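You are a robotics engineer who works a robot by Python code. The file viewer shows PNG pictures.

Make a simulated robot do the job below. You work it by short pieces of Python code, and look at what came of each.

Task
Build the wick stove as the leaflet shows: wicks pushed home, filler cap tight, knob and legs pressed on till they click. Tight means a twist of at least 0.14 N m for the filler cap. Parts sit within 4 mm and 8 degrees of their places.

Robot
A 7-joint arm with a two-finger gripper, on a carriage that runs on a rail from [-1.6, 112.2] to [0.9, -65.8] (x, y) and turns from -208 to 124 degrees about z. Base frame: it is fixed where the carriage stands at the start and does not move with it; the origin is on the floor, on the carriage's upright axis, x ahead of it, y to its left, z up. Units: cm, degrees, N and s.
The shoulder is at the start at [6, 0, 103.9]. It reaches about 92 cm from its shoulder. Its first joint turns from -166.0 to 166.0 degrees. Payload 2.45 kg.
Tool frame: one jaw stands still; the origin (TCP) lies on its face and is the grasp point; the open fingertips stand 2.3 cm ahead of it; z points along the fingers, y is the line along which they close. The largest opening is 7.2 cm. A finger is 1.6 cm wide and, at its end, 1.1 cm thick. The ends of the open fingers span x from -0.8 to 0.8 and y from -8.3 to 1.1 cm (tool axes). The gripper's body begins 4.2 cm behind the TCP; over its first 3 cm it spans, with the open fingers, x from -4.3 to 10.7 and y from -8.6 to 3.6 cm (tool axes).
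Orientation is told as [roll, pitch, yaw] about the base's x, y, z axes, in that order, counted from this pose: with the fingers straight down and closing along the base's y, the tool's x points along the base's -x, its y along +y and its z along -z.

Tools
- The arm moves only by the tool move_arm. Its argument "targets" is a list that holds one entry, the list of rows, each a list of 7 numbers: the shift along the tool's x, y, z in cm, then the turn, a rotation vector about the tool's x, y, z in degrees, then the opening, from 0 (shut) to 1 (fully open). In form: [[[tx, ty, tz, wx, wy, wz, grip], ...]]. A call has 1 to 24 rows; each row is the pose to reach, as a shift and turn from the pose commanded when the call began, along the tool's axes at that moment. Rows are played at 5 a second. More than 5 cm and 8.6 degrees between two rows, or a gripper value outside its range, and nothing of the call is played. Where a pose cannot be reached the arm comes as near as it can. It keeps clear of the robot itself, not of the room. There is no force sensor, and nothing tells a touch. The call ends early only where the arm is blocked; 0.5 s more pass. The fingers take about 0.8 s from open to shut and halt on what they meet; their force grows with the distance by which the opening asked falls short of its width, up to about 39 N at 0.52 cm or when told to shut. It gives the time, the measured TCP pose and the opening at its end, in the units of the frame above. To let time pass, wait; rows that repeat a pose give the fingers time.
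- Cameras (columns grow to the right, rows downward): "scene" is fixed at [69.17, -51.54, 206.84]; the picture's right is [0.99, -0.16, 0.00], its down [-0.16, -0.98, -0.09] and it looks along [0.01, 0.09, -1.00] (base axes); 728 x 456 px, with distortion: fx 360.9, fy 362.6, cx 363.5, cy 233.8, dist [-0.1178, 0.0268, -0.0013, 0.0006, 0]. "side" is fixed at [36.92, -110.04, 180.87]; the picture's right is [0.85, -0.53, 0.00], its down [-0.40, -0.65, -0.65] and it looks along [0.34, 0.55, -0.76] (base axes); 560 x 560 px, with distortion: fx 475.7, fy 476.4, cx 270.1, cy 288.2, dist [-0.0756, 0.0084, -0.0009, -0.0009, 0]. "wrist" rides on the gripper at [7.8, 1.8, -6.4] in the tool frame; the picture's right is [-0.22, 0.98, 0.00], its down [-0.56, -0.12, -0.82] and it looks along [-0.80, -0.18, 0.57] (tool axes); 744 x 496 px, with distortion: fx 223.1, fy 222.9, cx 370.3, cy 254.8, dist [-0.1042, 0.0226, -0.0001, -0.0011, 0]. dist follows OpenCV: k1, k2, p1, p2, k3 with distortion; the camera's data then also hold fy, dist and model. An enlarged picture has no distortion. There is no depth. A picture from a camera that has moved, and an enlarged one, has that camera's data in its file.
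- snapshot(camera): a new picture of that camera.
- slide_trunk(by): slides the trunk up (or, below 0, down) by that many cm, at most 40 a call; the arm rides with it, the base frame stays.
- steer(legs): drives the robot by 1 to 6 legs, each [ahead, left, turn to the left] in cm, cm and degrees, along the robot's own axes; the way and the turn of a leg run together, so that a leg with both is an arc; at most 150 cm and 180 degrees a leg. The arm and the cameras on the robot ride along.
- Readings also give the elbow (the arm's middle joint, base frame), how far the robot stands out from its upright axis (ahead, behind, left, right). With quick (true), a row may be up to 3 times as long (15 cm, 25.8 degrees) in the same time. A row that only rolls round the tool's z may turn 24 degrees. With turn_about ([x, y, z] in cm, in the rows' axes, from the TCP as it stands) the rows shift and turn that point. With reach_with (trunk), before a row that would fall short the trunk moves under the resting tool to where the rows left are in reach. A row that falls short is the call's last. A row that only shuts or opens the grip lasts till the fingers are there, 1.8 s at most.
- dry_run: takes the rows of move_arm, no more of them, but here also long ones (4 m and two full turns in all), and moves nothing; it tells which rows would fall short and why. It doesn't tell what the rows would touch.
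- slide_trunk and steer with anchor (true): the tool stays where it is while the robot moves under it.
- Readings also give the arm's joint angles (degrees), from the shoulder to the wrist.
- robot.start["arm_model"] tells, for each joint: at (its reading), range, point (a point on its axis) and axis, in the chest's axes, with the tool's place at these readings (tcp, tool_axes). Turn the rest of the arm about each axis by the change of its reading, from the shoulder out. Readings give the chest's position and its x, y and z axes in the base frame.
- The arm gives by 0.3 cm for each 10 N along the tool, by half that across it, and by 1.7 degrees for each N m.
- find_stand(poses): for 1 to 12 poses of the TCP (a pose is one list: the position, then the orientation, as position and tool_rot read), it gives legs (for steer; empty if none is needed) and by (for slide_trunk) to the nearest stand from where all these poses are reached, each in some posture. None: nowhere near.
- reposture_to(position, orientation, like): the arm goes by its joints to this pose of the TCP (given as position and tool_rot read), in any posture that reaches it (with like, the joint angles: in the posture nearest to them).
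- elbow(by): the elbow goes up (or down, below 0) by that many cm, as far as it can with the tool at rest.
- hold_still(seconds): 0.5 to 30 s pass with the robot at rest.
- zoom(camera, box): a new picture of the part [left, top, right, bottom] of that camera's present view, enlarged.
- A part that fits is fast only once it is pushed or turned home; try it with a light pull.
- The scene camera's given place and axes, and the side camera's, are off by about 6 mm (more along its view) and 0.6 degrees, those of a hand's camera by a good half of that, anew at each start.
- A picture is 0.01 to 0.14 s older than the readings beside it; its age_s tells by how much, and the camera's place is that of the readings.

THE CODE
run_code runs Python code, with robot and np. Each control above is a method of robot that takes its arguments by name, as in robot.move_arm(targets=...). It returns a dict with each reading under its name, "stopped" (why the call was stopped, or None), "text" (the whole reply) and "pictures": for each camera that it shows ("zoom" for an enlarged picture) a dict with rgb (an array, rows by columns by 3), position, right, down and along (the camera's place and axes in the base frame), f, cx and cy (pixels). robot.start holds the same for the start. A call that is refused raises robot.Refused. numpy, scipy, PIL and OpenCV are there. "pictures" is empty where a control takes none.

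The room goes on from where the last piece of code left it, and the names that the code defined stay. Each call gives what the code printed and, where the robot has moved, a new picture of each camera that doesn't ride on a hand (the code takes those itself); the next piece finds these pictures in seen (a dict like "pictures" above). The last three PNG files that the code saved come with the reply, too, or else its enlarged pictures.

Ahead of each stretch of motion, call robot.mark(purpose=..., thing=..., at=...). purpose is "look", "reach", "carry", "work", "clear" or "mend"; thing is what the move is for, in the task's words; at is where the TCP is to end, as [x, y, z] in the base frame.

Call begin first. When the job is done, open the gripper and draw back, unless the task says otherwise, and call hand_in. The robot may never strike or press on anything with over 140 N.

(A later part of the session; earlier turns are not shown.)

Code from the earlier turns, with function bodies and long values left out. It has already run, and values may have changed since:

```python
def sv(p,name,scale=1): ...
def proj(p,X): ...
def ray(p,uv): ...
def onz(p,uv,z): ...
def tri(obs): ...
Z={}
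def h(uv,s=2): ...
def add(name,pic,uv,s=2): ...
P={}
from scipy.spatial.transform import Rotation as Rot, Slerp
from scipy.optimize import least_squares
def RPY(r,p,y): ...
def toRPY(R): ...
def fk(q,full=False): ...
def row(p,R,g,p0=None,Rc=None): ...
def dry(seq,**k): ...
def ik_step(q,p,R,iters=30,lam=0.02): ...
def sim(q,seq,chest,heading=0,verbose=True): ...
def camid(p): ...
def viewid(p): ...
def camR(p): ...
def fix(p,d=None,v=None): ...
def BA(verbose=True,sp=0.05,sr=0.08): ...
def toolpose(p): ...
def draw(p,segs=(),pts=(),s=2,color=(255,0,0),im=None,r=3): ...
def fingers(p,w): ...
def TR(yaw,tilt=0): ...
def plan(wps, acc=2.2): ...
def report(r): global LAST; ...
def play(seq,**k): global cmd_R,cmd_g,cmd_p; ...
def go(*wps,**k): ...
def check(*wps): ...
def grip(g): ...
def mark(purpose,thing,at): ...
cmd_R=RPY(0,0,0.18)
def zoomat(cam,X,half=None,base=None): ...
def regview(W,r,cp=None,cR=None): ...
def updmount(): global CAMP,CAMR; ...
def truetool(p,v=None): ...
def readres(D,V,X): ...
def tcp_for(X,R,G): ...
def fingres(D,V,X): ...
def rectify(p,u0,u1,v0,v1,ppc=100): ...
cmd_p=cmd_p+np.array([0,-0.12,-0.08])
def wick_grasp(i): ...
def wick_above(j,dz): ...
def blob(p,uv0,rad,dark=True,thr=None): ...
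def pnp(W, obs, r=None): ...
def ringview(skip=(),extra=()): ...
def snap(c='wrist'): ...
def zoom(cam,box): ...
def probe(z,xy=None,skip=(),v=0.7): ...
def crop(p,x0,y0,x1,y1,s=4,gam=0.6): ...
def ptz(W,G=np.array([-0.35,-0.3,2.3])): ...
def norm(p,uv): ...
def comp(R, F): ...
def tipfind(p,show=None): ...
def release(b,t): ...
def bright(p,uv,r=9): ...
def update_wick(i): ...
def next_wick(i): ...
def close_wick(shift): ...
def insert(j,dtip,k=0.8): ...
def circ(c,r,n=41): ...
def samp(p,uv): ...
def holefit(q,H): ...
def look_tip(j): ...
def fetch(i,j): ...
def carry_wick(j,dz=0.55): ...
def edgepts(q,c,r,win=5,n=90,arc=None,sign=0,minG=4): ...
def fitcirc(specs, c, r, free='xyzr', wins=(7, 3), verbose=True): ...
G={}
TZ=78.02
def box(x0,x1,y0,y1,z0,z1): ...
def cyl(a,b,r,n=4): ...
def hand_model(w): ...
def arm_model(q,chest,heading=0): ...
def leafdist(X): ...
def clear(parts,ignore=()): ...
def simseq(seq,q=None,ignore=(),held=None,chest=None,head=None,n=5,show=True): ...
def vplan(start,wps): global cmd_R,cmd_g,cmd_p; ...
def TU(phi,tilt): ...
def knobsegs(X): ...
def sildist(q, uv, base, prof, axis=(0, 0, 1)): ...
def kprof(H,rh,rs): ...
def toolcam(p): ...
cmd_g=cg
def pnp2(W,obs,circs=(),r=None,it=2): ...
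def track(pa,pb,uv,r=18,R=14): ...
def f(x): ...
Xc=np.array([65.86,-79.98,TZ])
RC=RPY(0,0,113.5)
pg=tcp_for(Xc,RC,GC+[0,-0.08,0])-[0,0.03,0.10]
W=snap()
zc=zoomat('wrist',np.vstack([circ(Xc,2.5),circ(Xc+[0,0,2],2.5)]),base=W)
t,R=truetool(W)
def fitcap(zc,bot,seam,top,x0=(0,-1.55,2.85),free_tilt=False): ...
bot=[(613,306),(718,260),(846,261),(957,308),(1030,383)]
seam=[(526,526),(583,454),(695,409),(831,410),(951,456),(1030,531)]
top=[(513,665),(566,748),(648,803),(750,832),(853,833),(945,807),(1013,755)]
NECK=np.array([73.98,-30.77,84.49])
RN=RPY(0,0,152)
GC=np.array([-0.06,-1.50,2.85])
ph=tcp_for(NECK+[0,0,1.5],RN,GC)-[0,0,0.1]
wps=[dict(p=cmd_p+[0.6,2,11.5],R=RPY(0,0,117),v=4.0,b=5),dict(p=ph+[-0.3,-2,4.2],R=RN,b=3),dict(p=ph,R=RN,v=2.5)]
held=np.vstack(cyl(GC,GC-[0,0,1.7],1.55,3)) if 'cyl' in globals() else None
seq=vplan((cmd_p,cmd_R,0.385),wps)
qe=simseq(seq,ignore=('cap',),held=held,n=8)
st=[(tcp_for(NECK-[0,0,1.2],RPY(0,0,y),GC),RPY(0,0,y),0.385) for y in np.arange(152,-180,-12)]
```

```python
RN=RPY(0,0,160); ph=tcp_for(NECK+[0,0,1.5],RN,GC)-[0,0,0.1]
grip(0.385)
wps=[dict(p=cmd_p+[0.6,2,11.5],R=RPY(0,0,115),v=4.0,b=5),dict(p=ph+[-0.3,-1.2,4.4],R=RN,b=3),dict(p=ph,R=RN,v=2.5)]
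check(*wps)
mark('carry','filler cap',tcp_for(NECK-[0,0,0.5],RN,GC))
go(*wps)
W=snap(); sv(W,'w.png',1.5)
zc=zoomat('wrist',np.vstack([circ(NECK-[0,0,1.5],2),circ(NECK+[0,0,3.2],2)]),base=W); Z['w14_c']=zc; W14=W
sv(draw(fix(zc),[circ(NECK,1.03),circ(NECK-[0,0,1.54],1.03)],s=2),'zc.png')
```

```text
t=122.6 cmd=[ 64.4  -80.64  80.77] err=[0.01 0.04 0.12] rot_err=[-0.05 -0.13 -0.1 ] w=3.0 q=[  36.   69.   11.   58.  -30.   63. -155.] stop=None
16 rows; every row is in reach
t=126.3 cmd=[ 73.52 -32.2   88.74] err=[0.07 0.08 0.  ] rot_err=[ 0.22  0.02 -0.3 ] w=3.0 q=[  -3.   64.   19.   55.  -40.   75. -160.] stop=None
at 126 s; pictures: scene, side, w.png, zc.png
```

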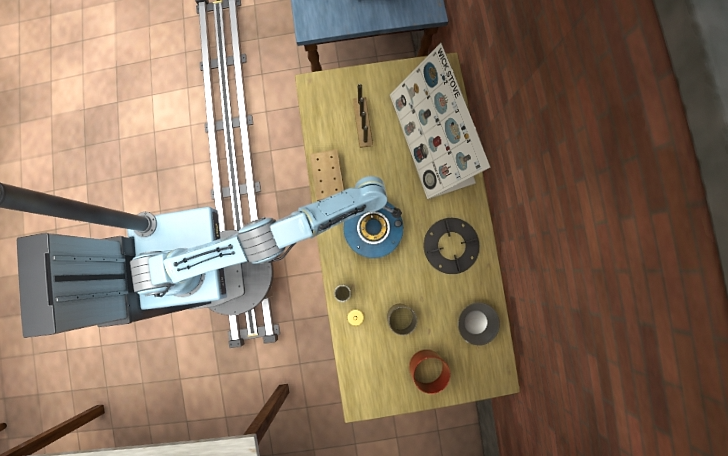

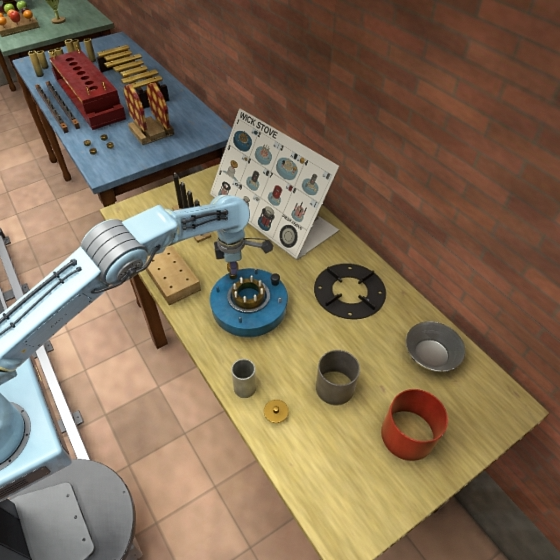

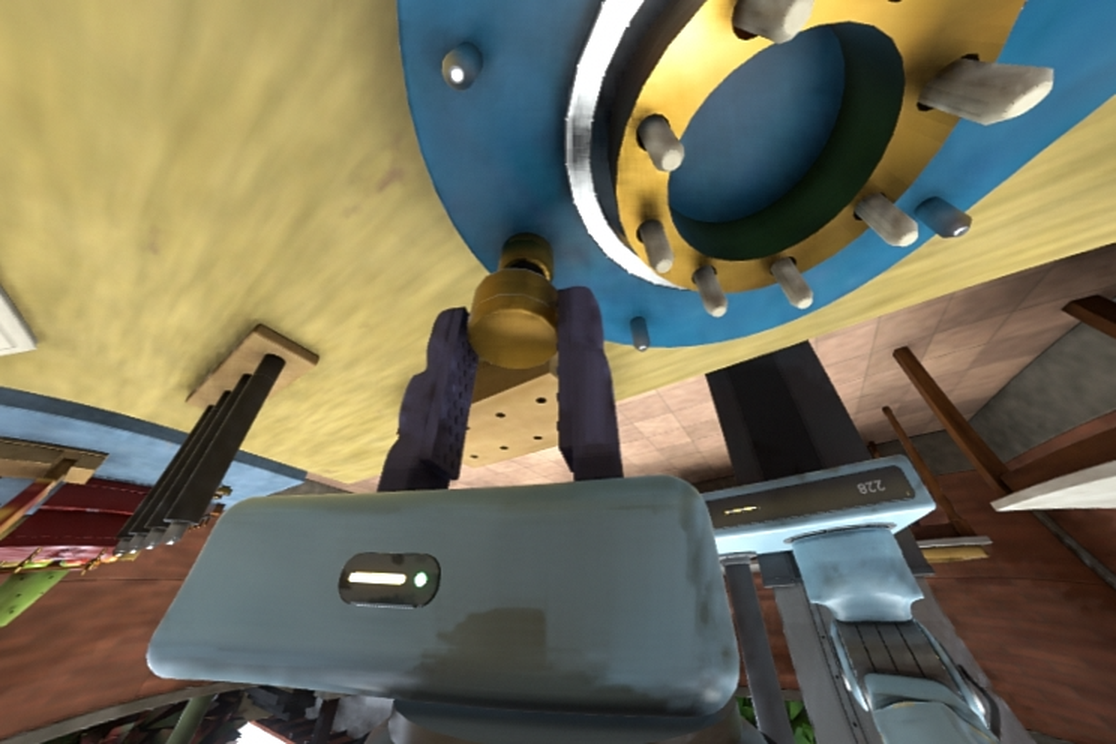

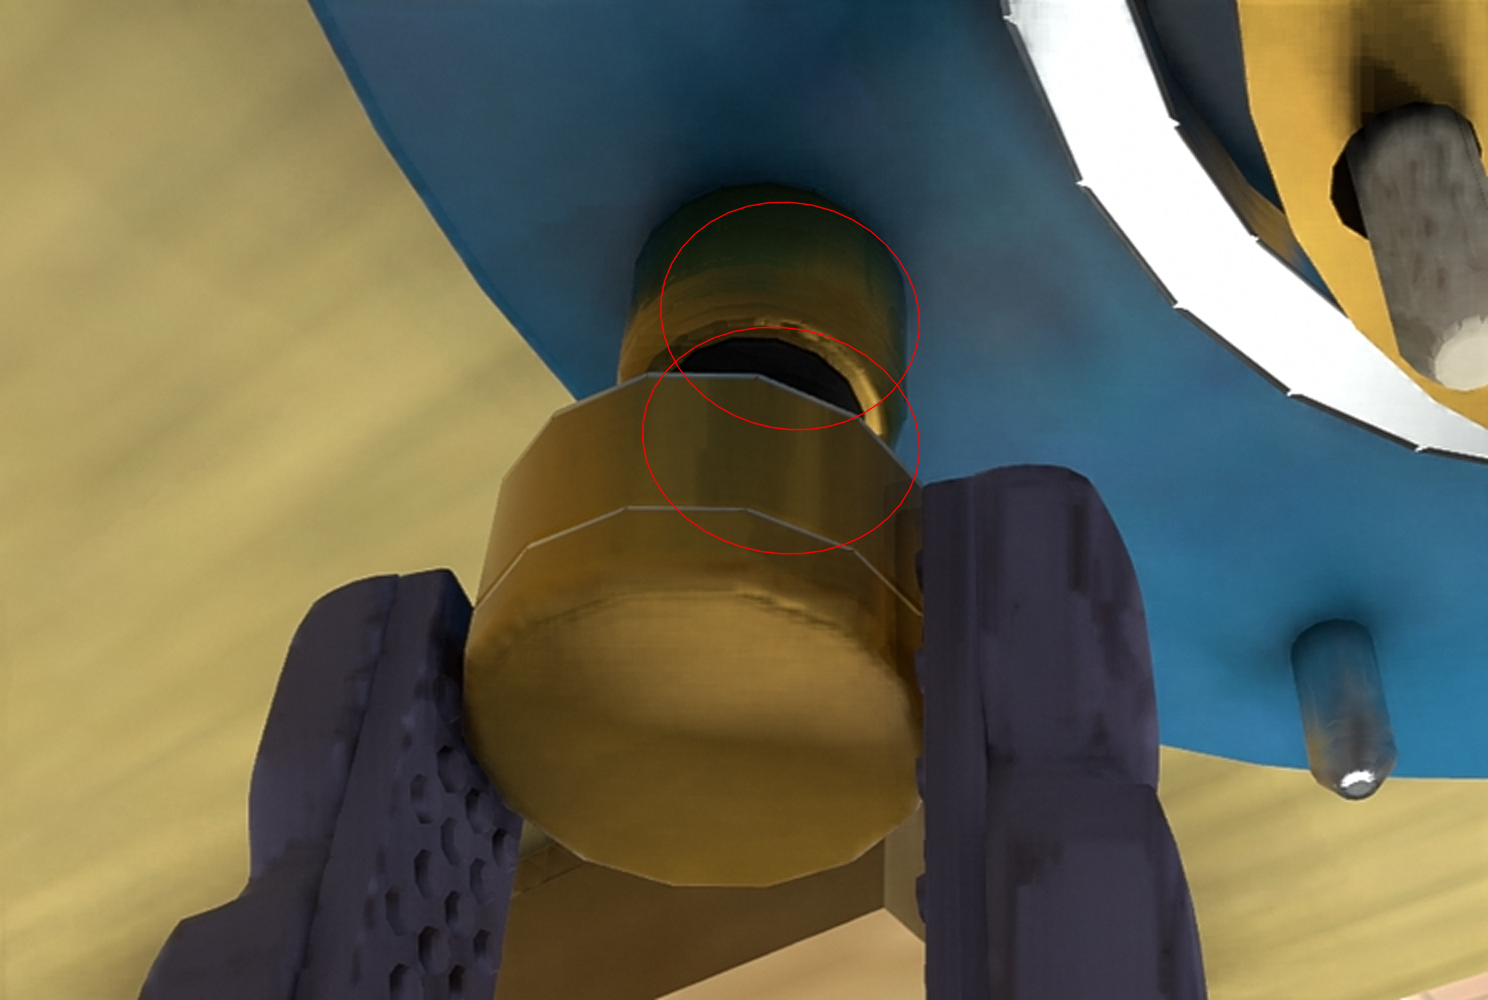

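```python
print({k:np.round(v,2) for k,v in G.items()})
print({k:np.round(v,2) for k,v in P.items() if 'stud' in k or 'neck' in k})
bot=[(553,415),(649,374),(759,375),(859,416)]; seam=[(477,607),(527,547),(627,507),(747,508),(853,547),(921,613)]; top=[(510,810),(584,859),(673,885),(768,885),(853,862),(917,812)]
x=fitcap(zc,bot,seam,top); x=fitcap(zc,bot,seam,top,free_tilt=True)
zr=zoomat('wrist',circ((73.99,-39.16,85),4.5),base=W)
zs1=zoomat('wrist',circ(P['stud1'],0.8),base=W)
t,R=pnp2(W,[],[(W,G['brass_i'],None),(zc,G['steel_o'],None),(W,G['steel_o'],(30,160)),(W,G['brass_o'],(30,160))])
im=draw(fix(zc),[circ(NECK,1.03),circ(NECK-[0,0,1.54],1.03),circ(G['steel_o'][:3],G['steel_o'][3]),circ(G['steel_i'][:3],G['steel_i'][3])],[P['stud0']],s=2); sv(im,'zc.png')
im=draw(fix(W),[circ(G[k][:3],G[k][3]) for k in ('steel_o','brass_i','brass_o','tank')],[P['stud%d'%i] for i in range(4)],s=2); sv(im,'w.png')
```

```text
{'steel_o': array([ 73.99, -39.15,  83.62,   5.62]), 'steel_i': array([ 73.99, -39.16,  83.66,   4.9 ]), 'brass_o': array([ 73.99, -39.16,  85.47,   4.29]), 'brass_i': array([ 73.99, -39.16,  85.47,   2.88]), 'tank': array([ 73.99, -39.15,  82.86,  10.36]), 'collar': array([ 82.39, -39.12,  83.33,   0.77]), 'tube1': array([ 60.65, -59.69,  86.94,   2.68]), 'tube1_i': array([ 60.65, -59.68,  86.98,   2.46]), 'tube2': array([ 79.11, -71.26,  87.44,   4.64]), 'tube2_i': array([ 79.12, -71.25,  87.5 ,   4.44]), 'tube3': array([ 86.07, -90.08,  88.4 ,   5.96]), 'pan': array([105.67, -77.19,  82.49,   7.28]), 'panb': array([105.67, -77.15,  78.51,   4.18]), 'grate': array([101.28, -48.97,  78.4 ,  10.18]), 'sprd': array([ 63.51, -69.2 ,  79.12,   2.87]), 'knob': array([ 73.36, -86.85,  80.19,   1.32]), 'capc': array([ 65.92, -79.99,  79.56,   1.42])}
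{'neck': array([ 73.98, -30.77,  84.49]), 'stud0': array([ 67.97, -33.18,  84.72]), 'stud1': array([ 79.97, -33.13,  84.72]), 'stud2': array([ 80.01, -45.14,  84.72]), 'stud3': array([ 68.01, -45.2 ,  84.72])}
cap in tool [-0.09 -1.57  2.91] ang 0.20955664644224725 h 1.6961483750824675 tilt [] rms 1.135816603019926
cap in tool [-0.08 -1.56  2.94] ang 0.18439270186547674 h 1.7389855142247772 tilt [-0.39  1.39] rms 0.973227390532138
pnp rms=1.04 sd [0.02 0.02 0.02 0.08 0.08 0.08] true-cmd [0.1  0.09 0.11] rot [ 0.16  0.01 -0.32]
at 126 s; pictures: zc.png, w.png
```

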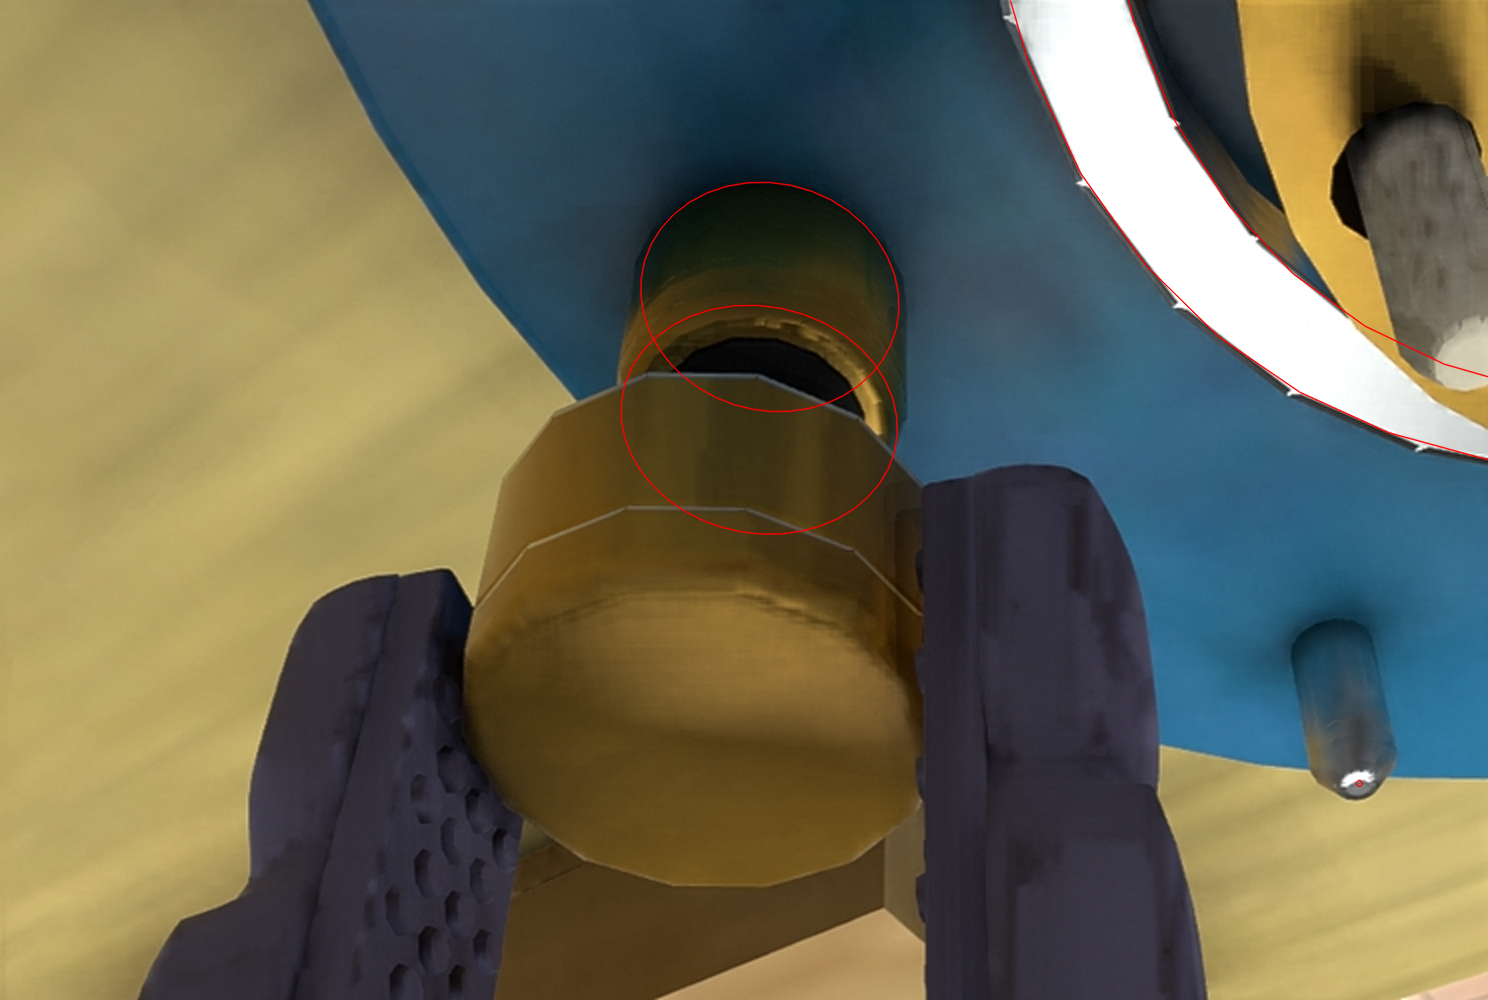

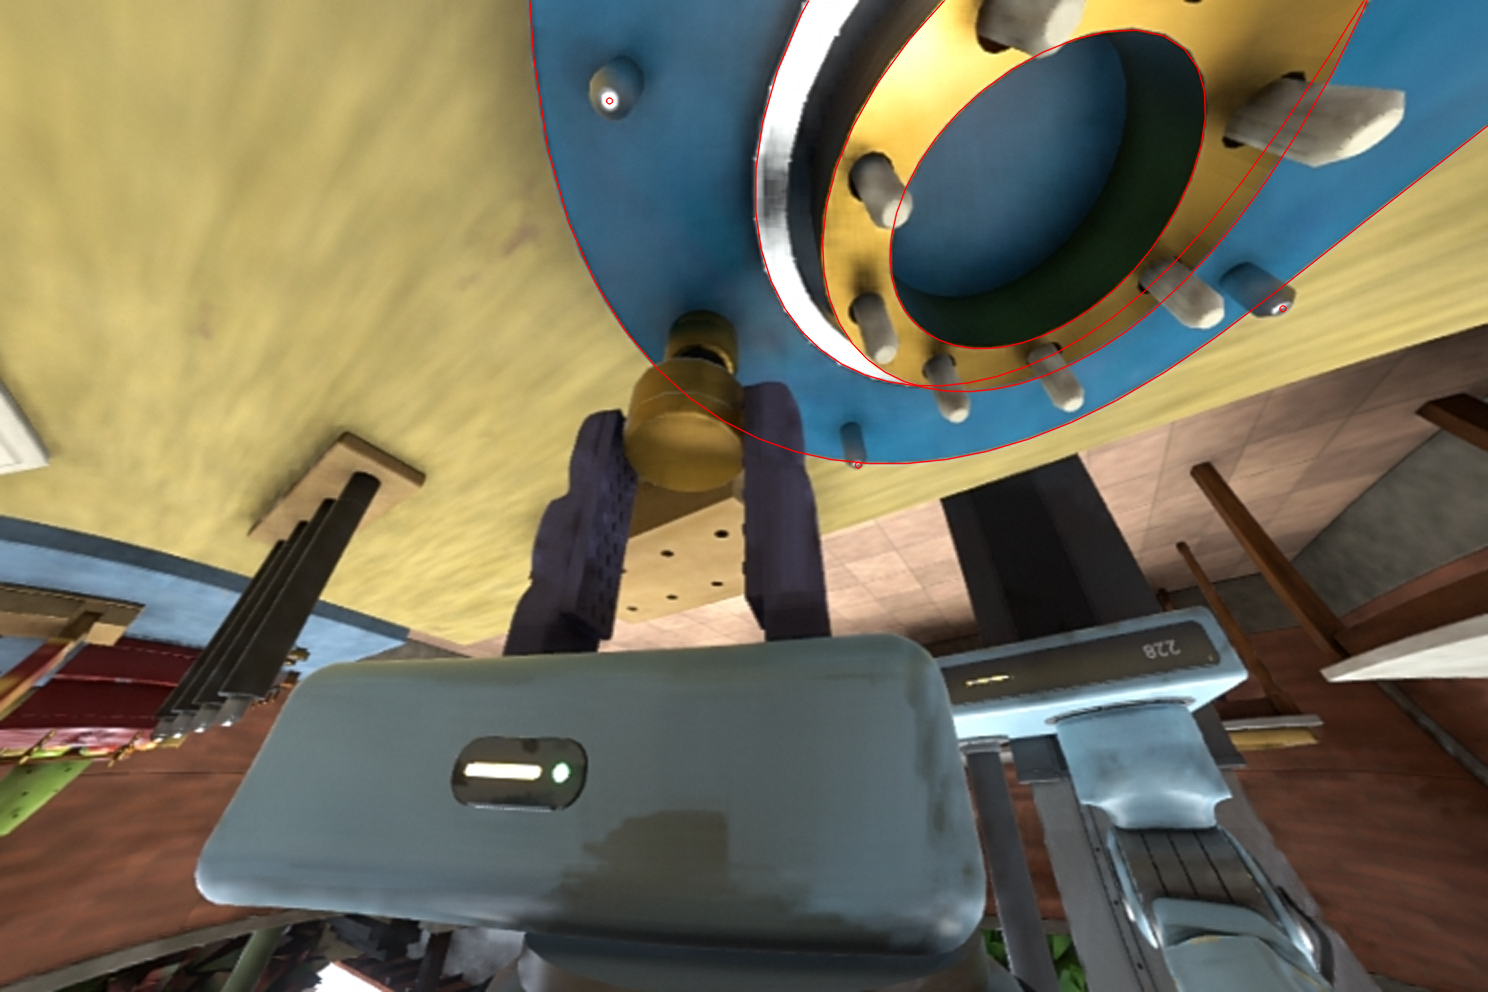

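```python
GC=np.array([-0.08,-1.54,2.9]); print('cap now',t+R@GC)
off=t-cmd_p; off[2]=0.1
off=np.array([0.07,0.06,0.1])
p1=tcp_for(NECK+[0,0,0.3],RN,GC)-off; p2=tcp_for(NECK+[0,0,-0.95],RN,GC)-off
go(dict(p=p1,v=1.0,b=0.2),dict(p=p2,v=0.6))
def lookcap(name,arc=(30,160)):
    global W,zc,t,R
    W=snap(); zc=zoomat('wrist',np.vstack([circ(NECK-[0,0,1.5],2.6),circ(NECK+[0,0,2],2.6)]),base=W); Z[name]=zc; Z[name+'W']=W
    return W,zc
lookcap('w15')
t,R=pnp2(W,[],[(W,G['brass_i'],None),(zc,G['steel_o'],None),(W,G['steel_o'],(30,160)),(W,G['brass_o'],(30,160))])
print('cap base',t+R@GC)
im=draw(fix(zc),[circ(NECK-[0,0,1.54],1.08),circ(G['steel_o'][:3],G['steel_o'][3]),circ(t+R@GC,1.55)],[P['stud0']],s=2); sv(im,'zc.png')
```

```text
cap now [ 74.08 -30.63  85.96]
t=127.4 cmd=[ 73.46 -32.3   86.34] err=[-0.01  0.18  0.14] rot_err=[ 0.26  0.12 -0.3 ] w=3.02 q=[  -3.   66.   19.   56.  -40.   72. -158.] stop=None
pnp rms=1.47 sd [0.02 0.02 0.02 0.08 0.08 0.08] true-cmd [0.05 0.07 0.2 ] rot [ 0.14  0.07 -0.33]
cap base [ 73.96 -30.75  83.64]
at 127 s; pictures: scene, side, zc.png
```

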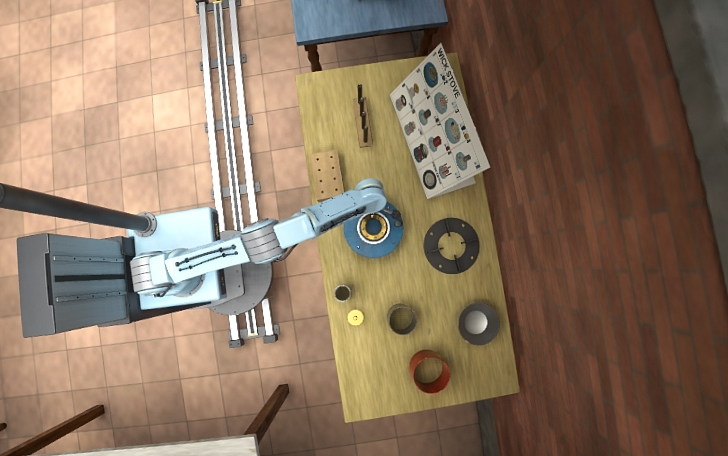

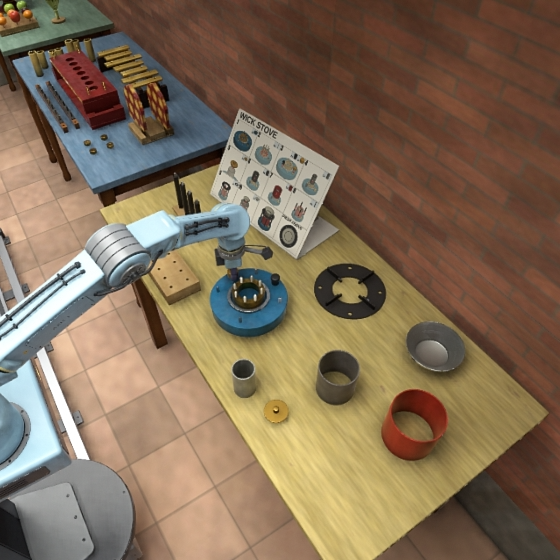

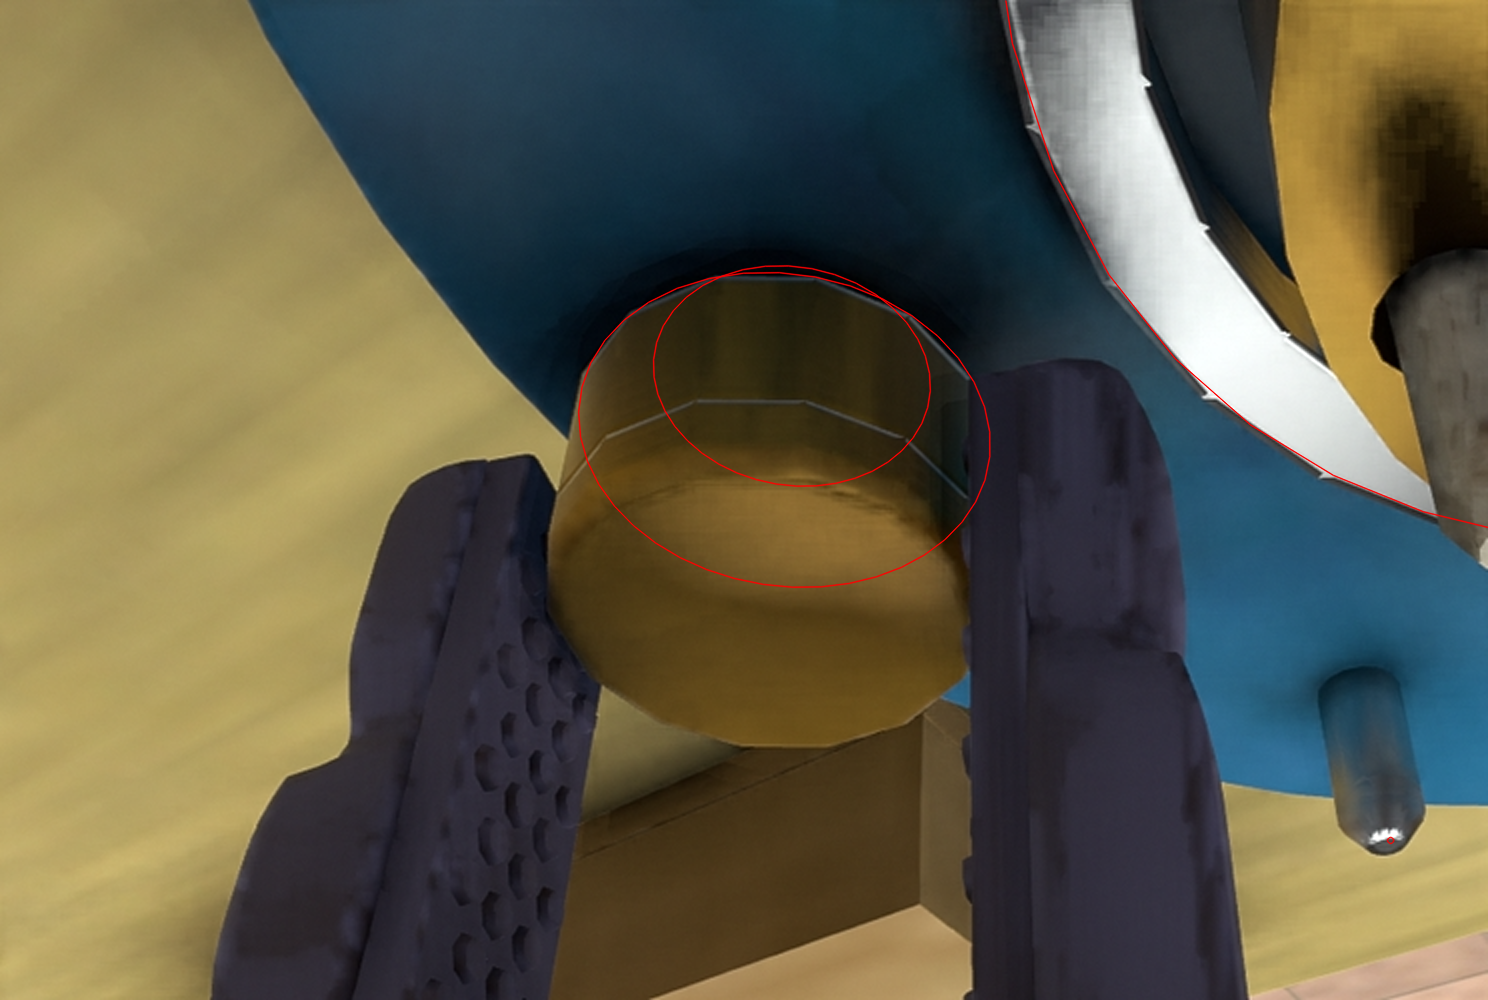

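```python
mark('work','filler cap',cmd_p-[0,0,0.35])
go(dict(p=cmd_p-[0,0,0.35],v=0.4))
zc0=zc
lookcap('w16')
t,R=pnp2(W,[],[(W,G['brass_i'],None),(zc,G['steel_o'],None),(W,G['steel_o'],(30,160)),(W,G['brass_o'],(30,160))])
print('cap base',t+R@GC)
im=draw(fix(zc),[circ(NECK-[0,0,1.54],1.08),circ(G['steel_o'][:3],G['steel_o'][3]),circ(t+R@GC,1.55)],[P['stud0']],s=2); sv(im,'zc.png')
```

```text
t=127.7 cmd=[ 73.46 -32.3   85.99] err=[-0.01  0.18  0.48] rot_err=[ 0.32 -0.01 -0.3 ] w=3.0 q=[  -3.   66.   19.   56.  -40.   72. -158.] stop=None
pnp rms=1.41 sd [0.02 0.02 0.02 0.08 0.08 0.08] true-cmd [0.04 0.07 0.55] rot [ 0.21  0.   -0.32]
cap base [ 73.96 -30.75  83.65]
at 128 s; pictures: scene, side, zc.png
```

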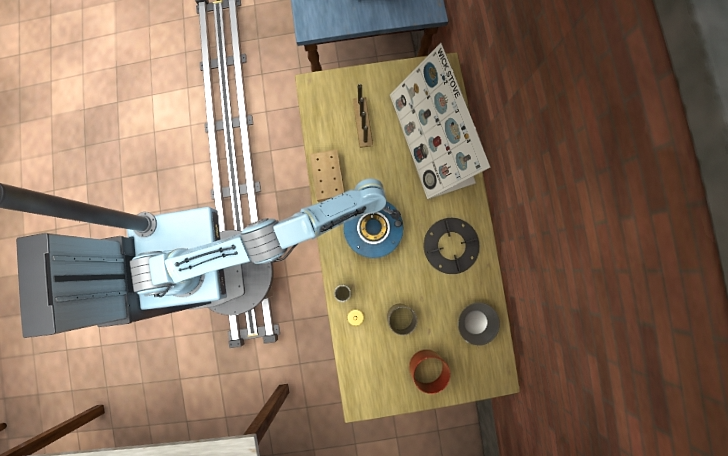

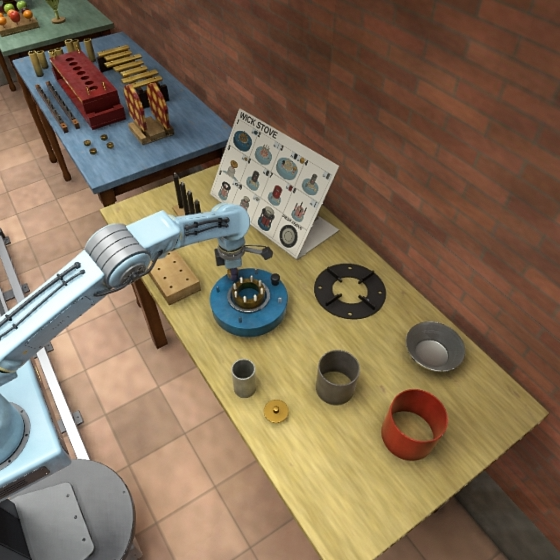

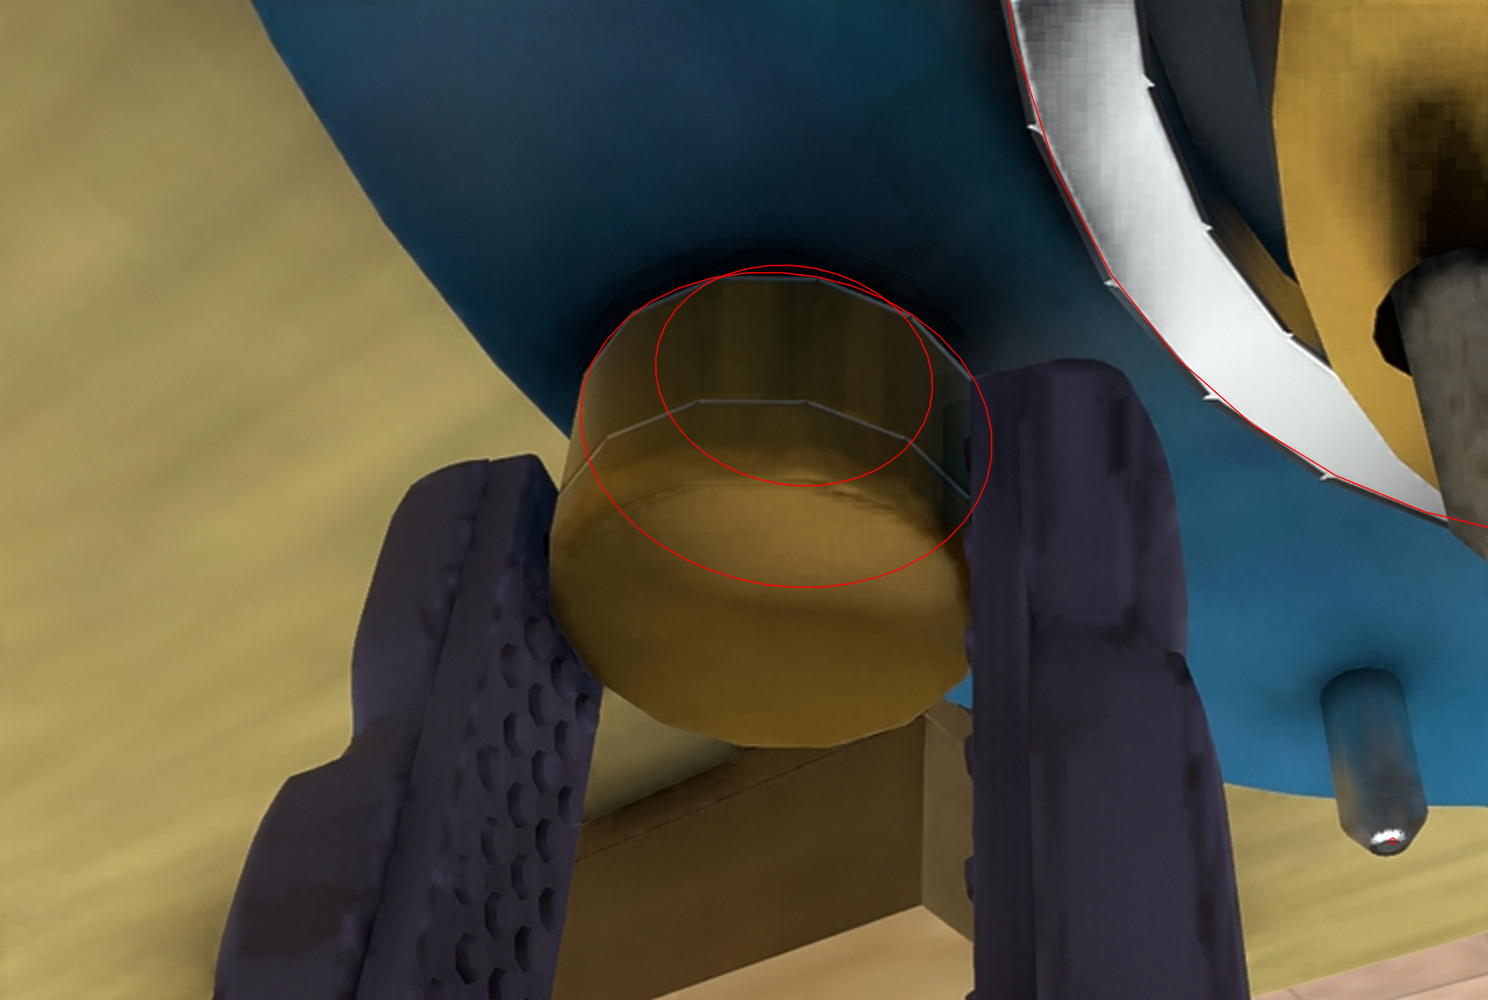

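```python
def roll(angles,Gp,dz=None,g=None):
    global cmd_p,cmd_R,cmd_g
    g=cmd_g if g is None else g; dz=np.zeros(len(angles)) if dz is None else dz
    Gp=np.array(Gp,float); piv=cmd_p+cmd_R@Gp
    r=robot.move_arm(targets=[[[0,0,float(d),0,0,float(a),g] for a,d in zip(angles,dz)]],turn_about=[float(v) for v in Gp])
    Rn=cmd_R@Rot.from_euler('z',angles[-1],degrees=True).as_matrix(); cmd_p=piv+cmd_R[:,2]*dz[-1]-Rn@Gp; cmd_R=Rn; cmd_g=g
    report(r)
    if r['stopped'] or 'short' in r['text']: print(r['text'])
    return r
mark('work','filler cap',tcp_for(NECK-[0,0,1.2],RPY(0,0,-140),GC))
ang=np.cumsum([6,12,17,18,18,18,18,18,18,18,17,14,8]); print(ang)
roll(ang,[GC[0],GC[1],0])
lookcap('w17')
t,R=pnp2(W,[],[(W,G['brass_i'],None),(W,G['steel_o'],(30,160)),(W,G['brass_o'],(30,160))])
print('cap base',t+R@GC)
im=draw(fix(zc),[circ(NECK-[0,0,1.54],1.08),circ(G['steel_o'][:3],G['steel_o'][3]),circ(t+R@GC,1.55)],[P['stud0'],P['stud1']],s=2); sv(im,'zc.png')
im=draw(fix(W),[circ(G[k][:3],G[k][3]) for k in ('steel_o','brass_i','brass_o','tank')],[P['stud%d'%i] for i in range(4)],s=2); sv(im,'w.png')
```

```text
[  6  18  35  53  71  89 107 125 143 161 178 192 200]
Traceback (most recent call last):
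  File "code82", line 12, in <module>
    roll(ang,[GC[0],GC[1],0])
    ~~~~^^^^^^^^^^^^^^^^^^^^^
  File "code82", line 5, in roll
    r=robot.move_arm(targets=[[[0,0,float(d),0,0,float(a),g] for a,d in zip(angles,dz)]],turn_about=[float(v) for v in Gp])
Refused: row 2 steps farther than a row can; nothing moved
at 128 s; pictures: scene, side
```

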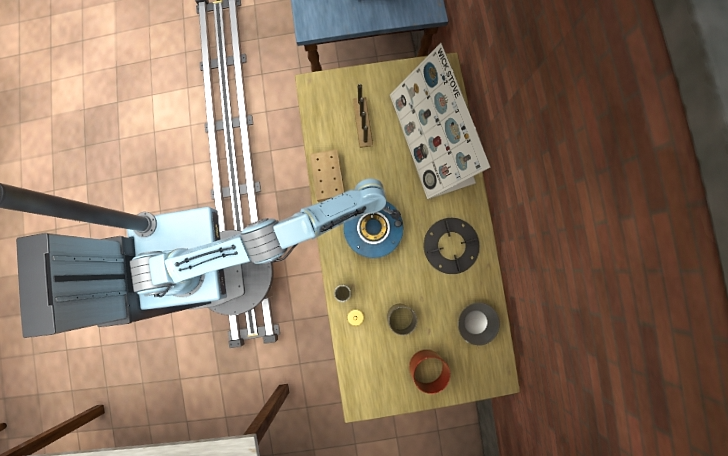

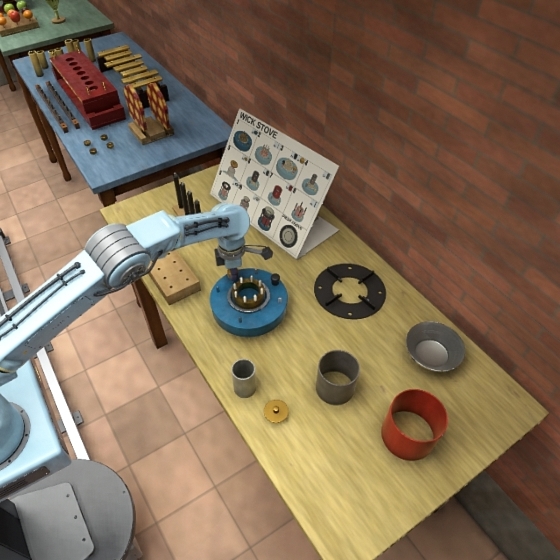

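```python
ang=np.cumsum([5]+[8.5]*23); print(ang[-1])
roll(ang,[GC[0],GC[1],0])
lookcap('w17')
t,R=pnp2(W,[],[(W,G['brass_i'],None),(W,G['steel_o'],(30,160)),(W,G['brass_o'],(30,160))])
print('cap base',t+R@GC)
im=draw(fix(zc),[circ(NECK-[0,0,1.54],1.08),circ(G['steel_o'][:3],G['steel_o'][3]),circ(t+R@GC,1.55)],[P['stud0'],P['stud1']],s=2); sv(im,'zc.png')
im=draw(fix(W),[circ(G[k][:3],G[k][3]) for k in ('steel_o','brass_i','brass_o','tank')],[P['stud%d'%i] for i in range(4)],s=2); sv(im,'w.png')
```

```text
200.5
t=133.1 cmd=[ 74.85 -29.61  85.99] err=[0.14 0.04 0.38] rot_err=[-0.46 -0.39  0.3 ] w=3.0 q=[-21.  70. -22.  47.   0.  78.  22.] stop=None
pnp rms=3.29 sd [0.03 0.03 0.03 0.12 0.08 0.09] true-cmd [ 0.1  -0.    0.34] rot [-0.17 -0.3   0.33]
cap base [ 74.03 -30.85  83.42]
at 133 s; pictures: scene, side, zc.png, w.png
```

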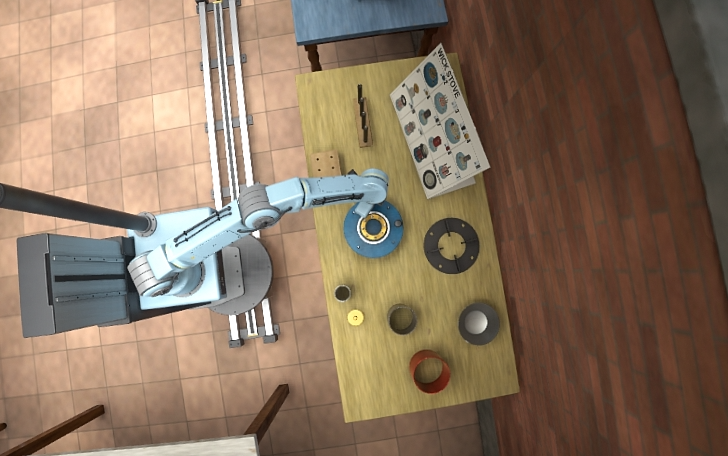

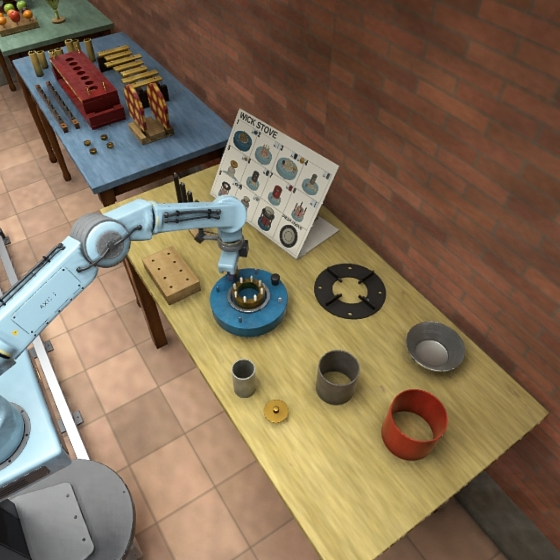

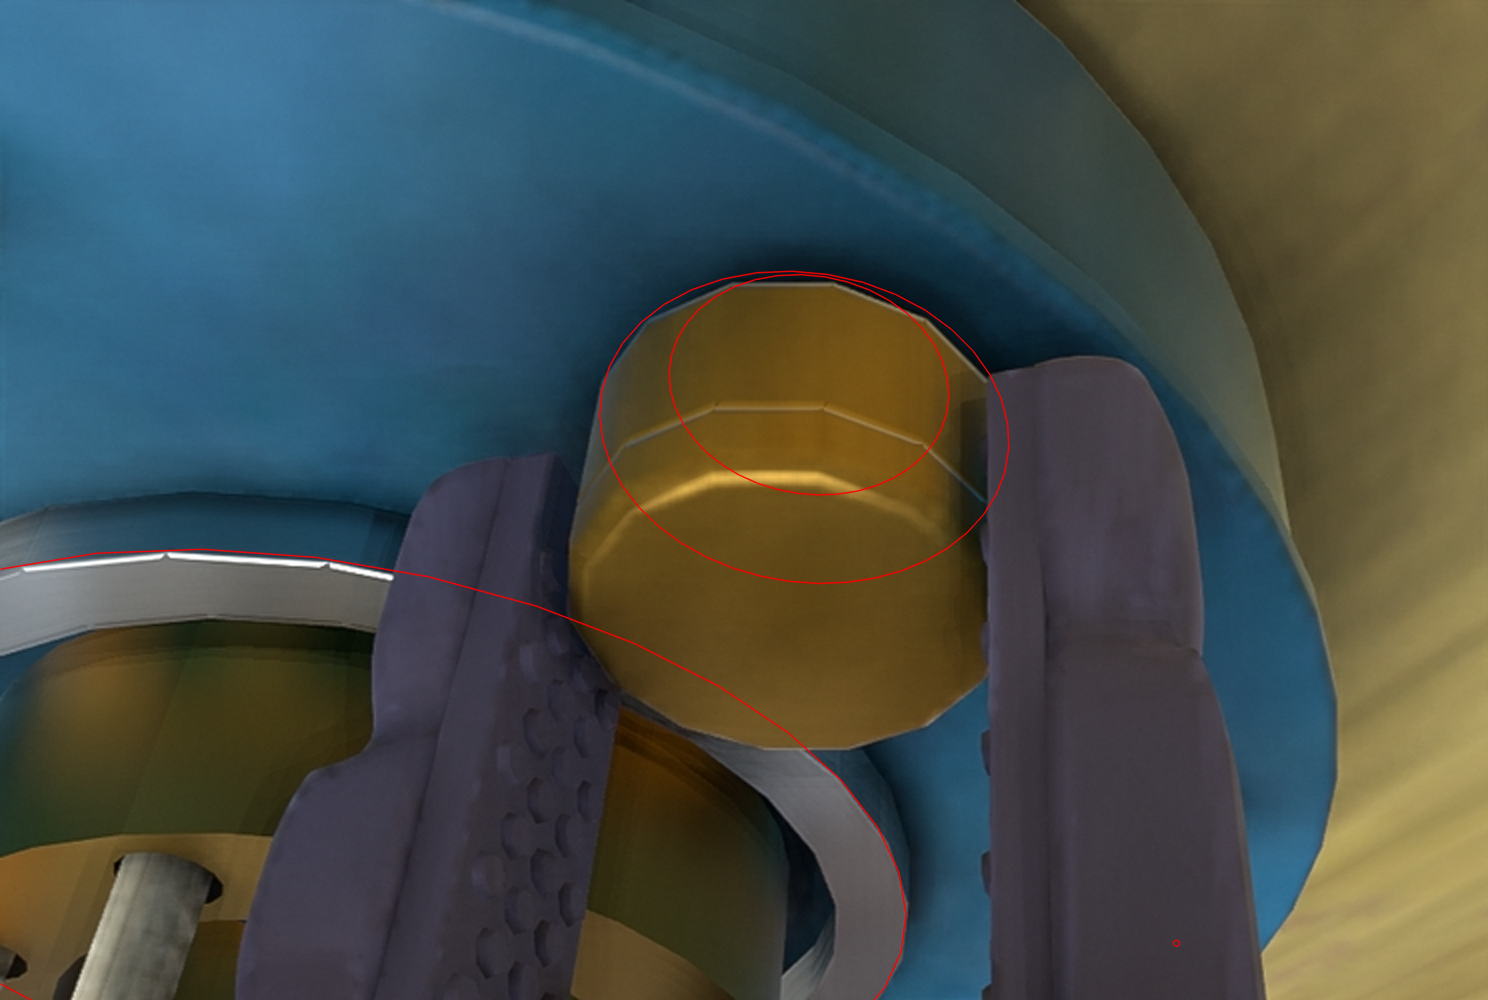

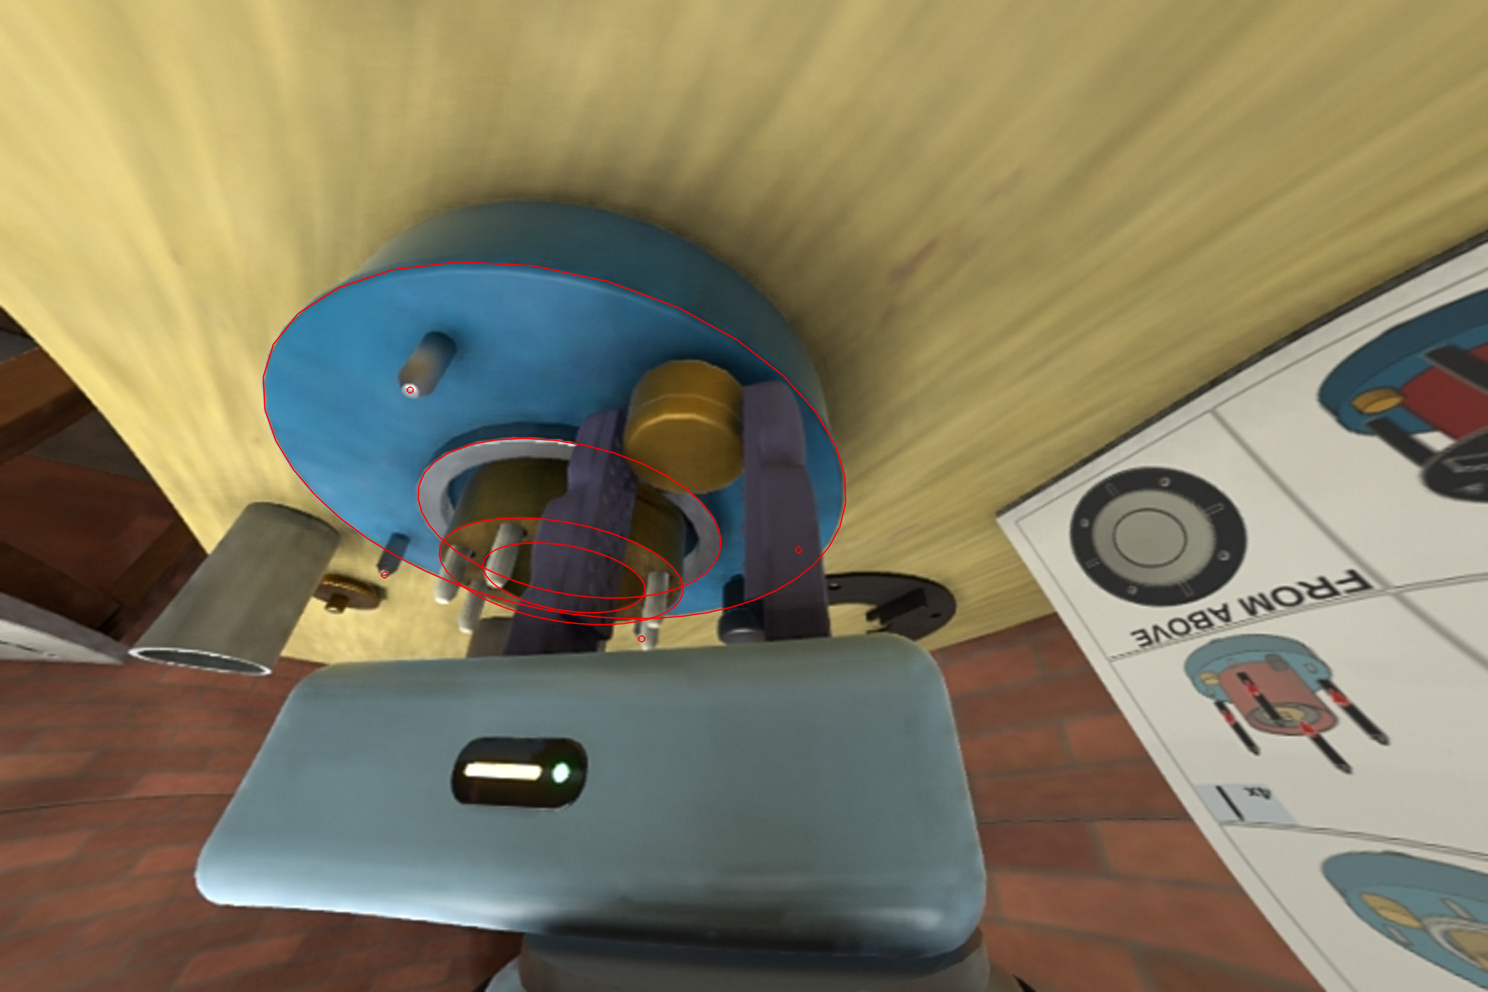

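```python
zl=zoom('wrist',[500,215,690,342]); sv(np.ascontiguousarray(np.rot90(zl['rgb'],2)),'zl.png',1.5)
roll(np.cumsum([6,8.5,8.5,8.5,8.5,8.5,8.5,7,5]),[GC[0],GC[1],0])
lookcap('w18')
t,R=pnp2(W,[],[(W,G['steel_o'],(30,160))])
print('cap base',t+R@GC)
im=draw(fix(zc),[circ(G['steel_o'][:3],G['steel_o'][3]),circ(t+R@GC,1.55)],[P['stud0'],P['stud1']],s=2); sv(im,'zc.png')
im=draw(fix(W),[circ(G[k][:3],G[k][3]) for k in ('steel_o','brass_i','brass_o','tank')],[P['stud%d'%i] for i in range(4)],s=2); sv(im,'w.png')
```

```text
t=135.3 cmd=[ 75.39 -31.27  85.99] err=[ 0.14 -0.04  0.27] rot_err=[-0.32  0.    0.4 ] w=3.0 q=[-24.  73. -38.  46.  14.  83.  82.] stop=None
pnp rms=1.83 sd [0.03 0.03 0.07 0.09 0.08 0.09] true-cmd [ 0.04 -0.07  0.18] rot [-0.25 -0.07  0.4 ]
cap base [ 73.95 -30.92  83.27]
at 135 s; pictures: scene, side, zl.png, zc.png, w.png
```

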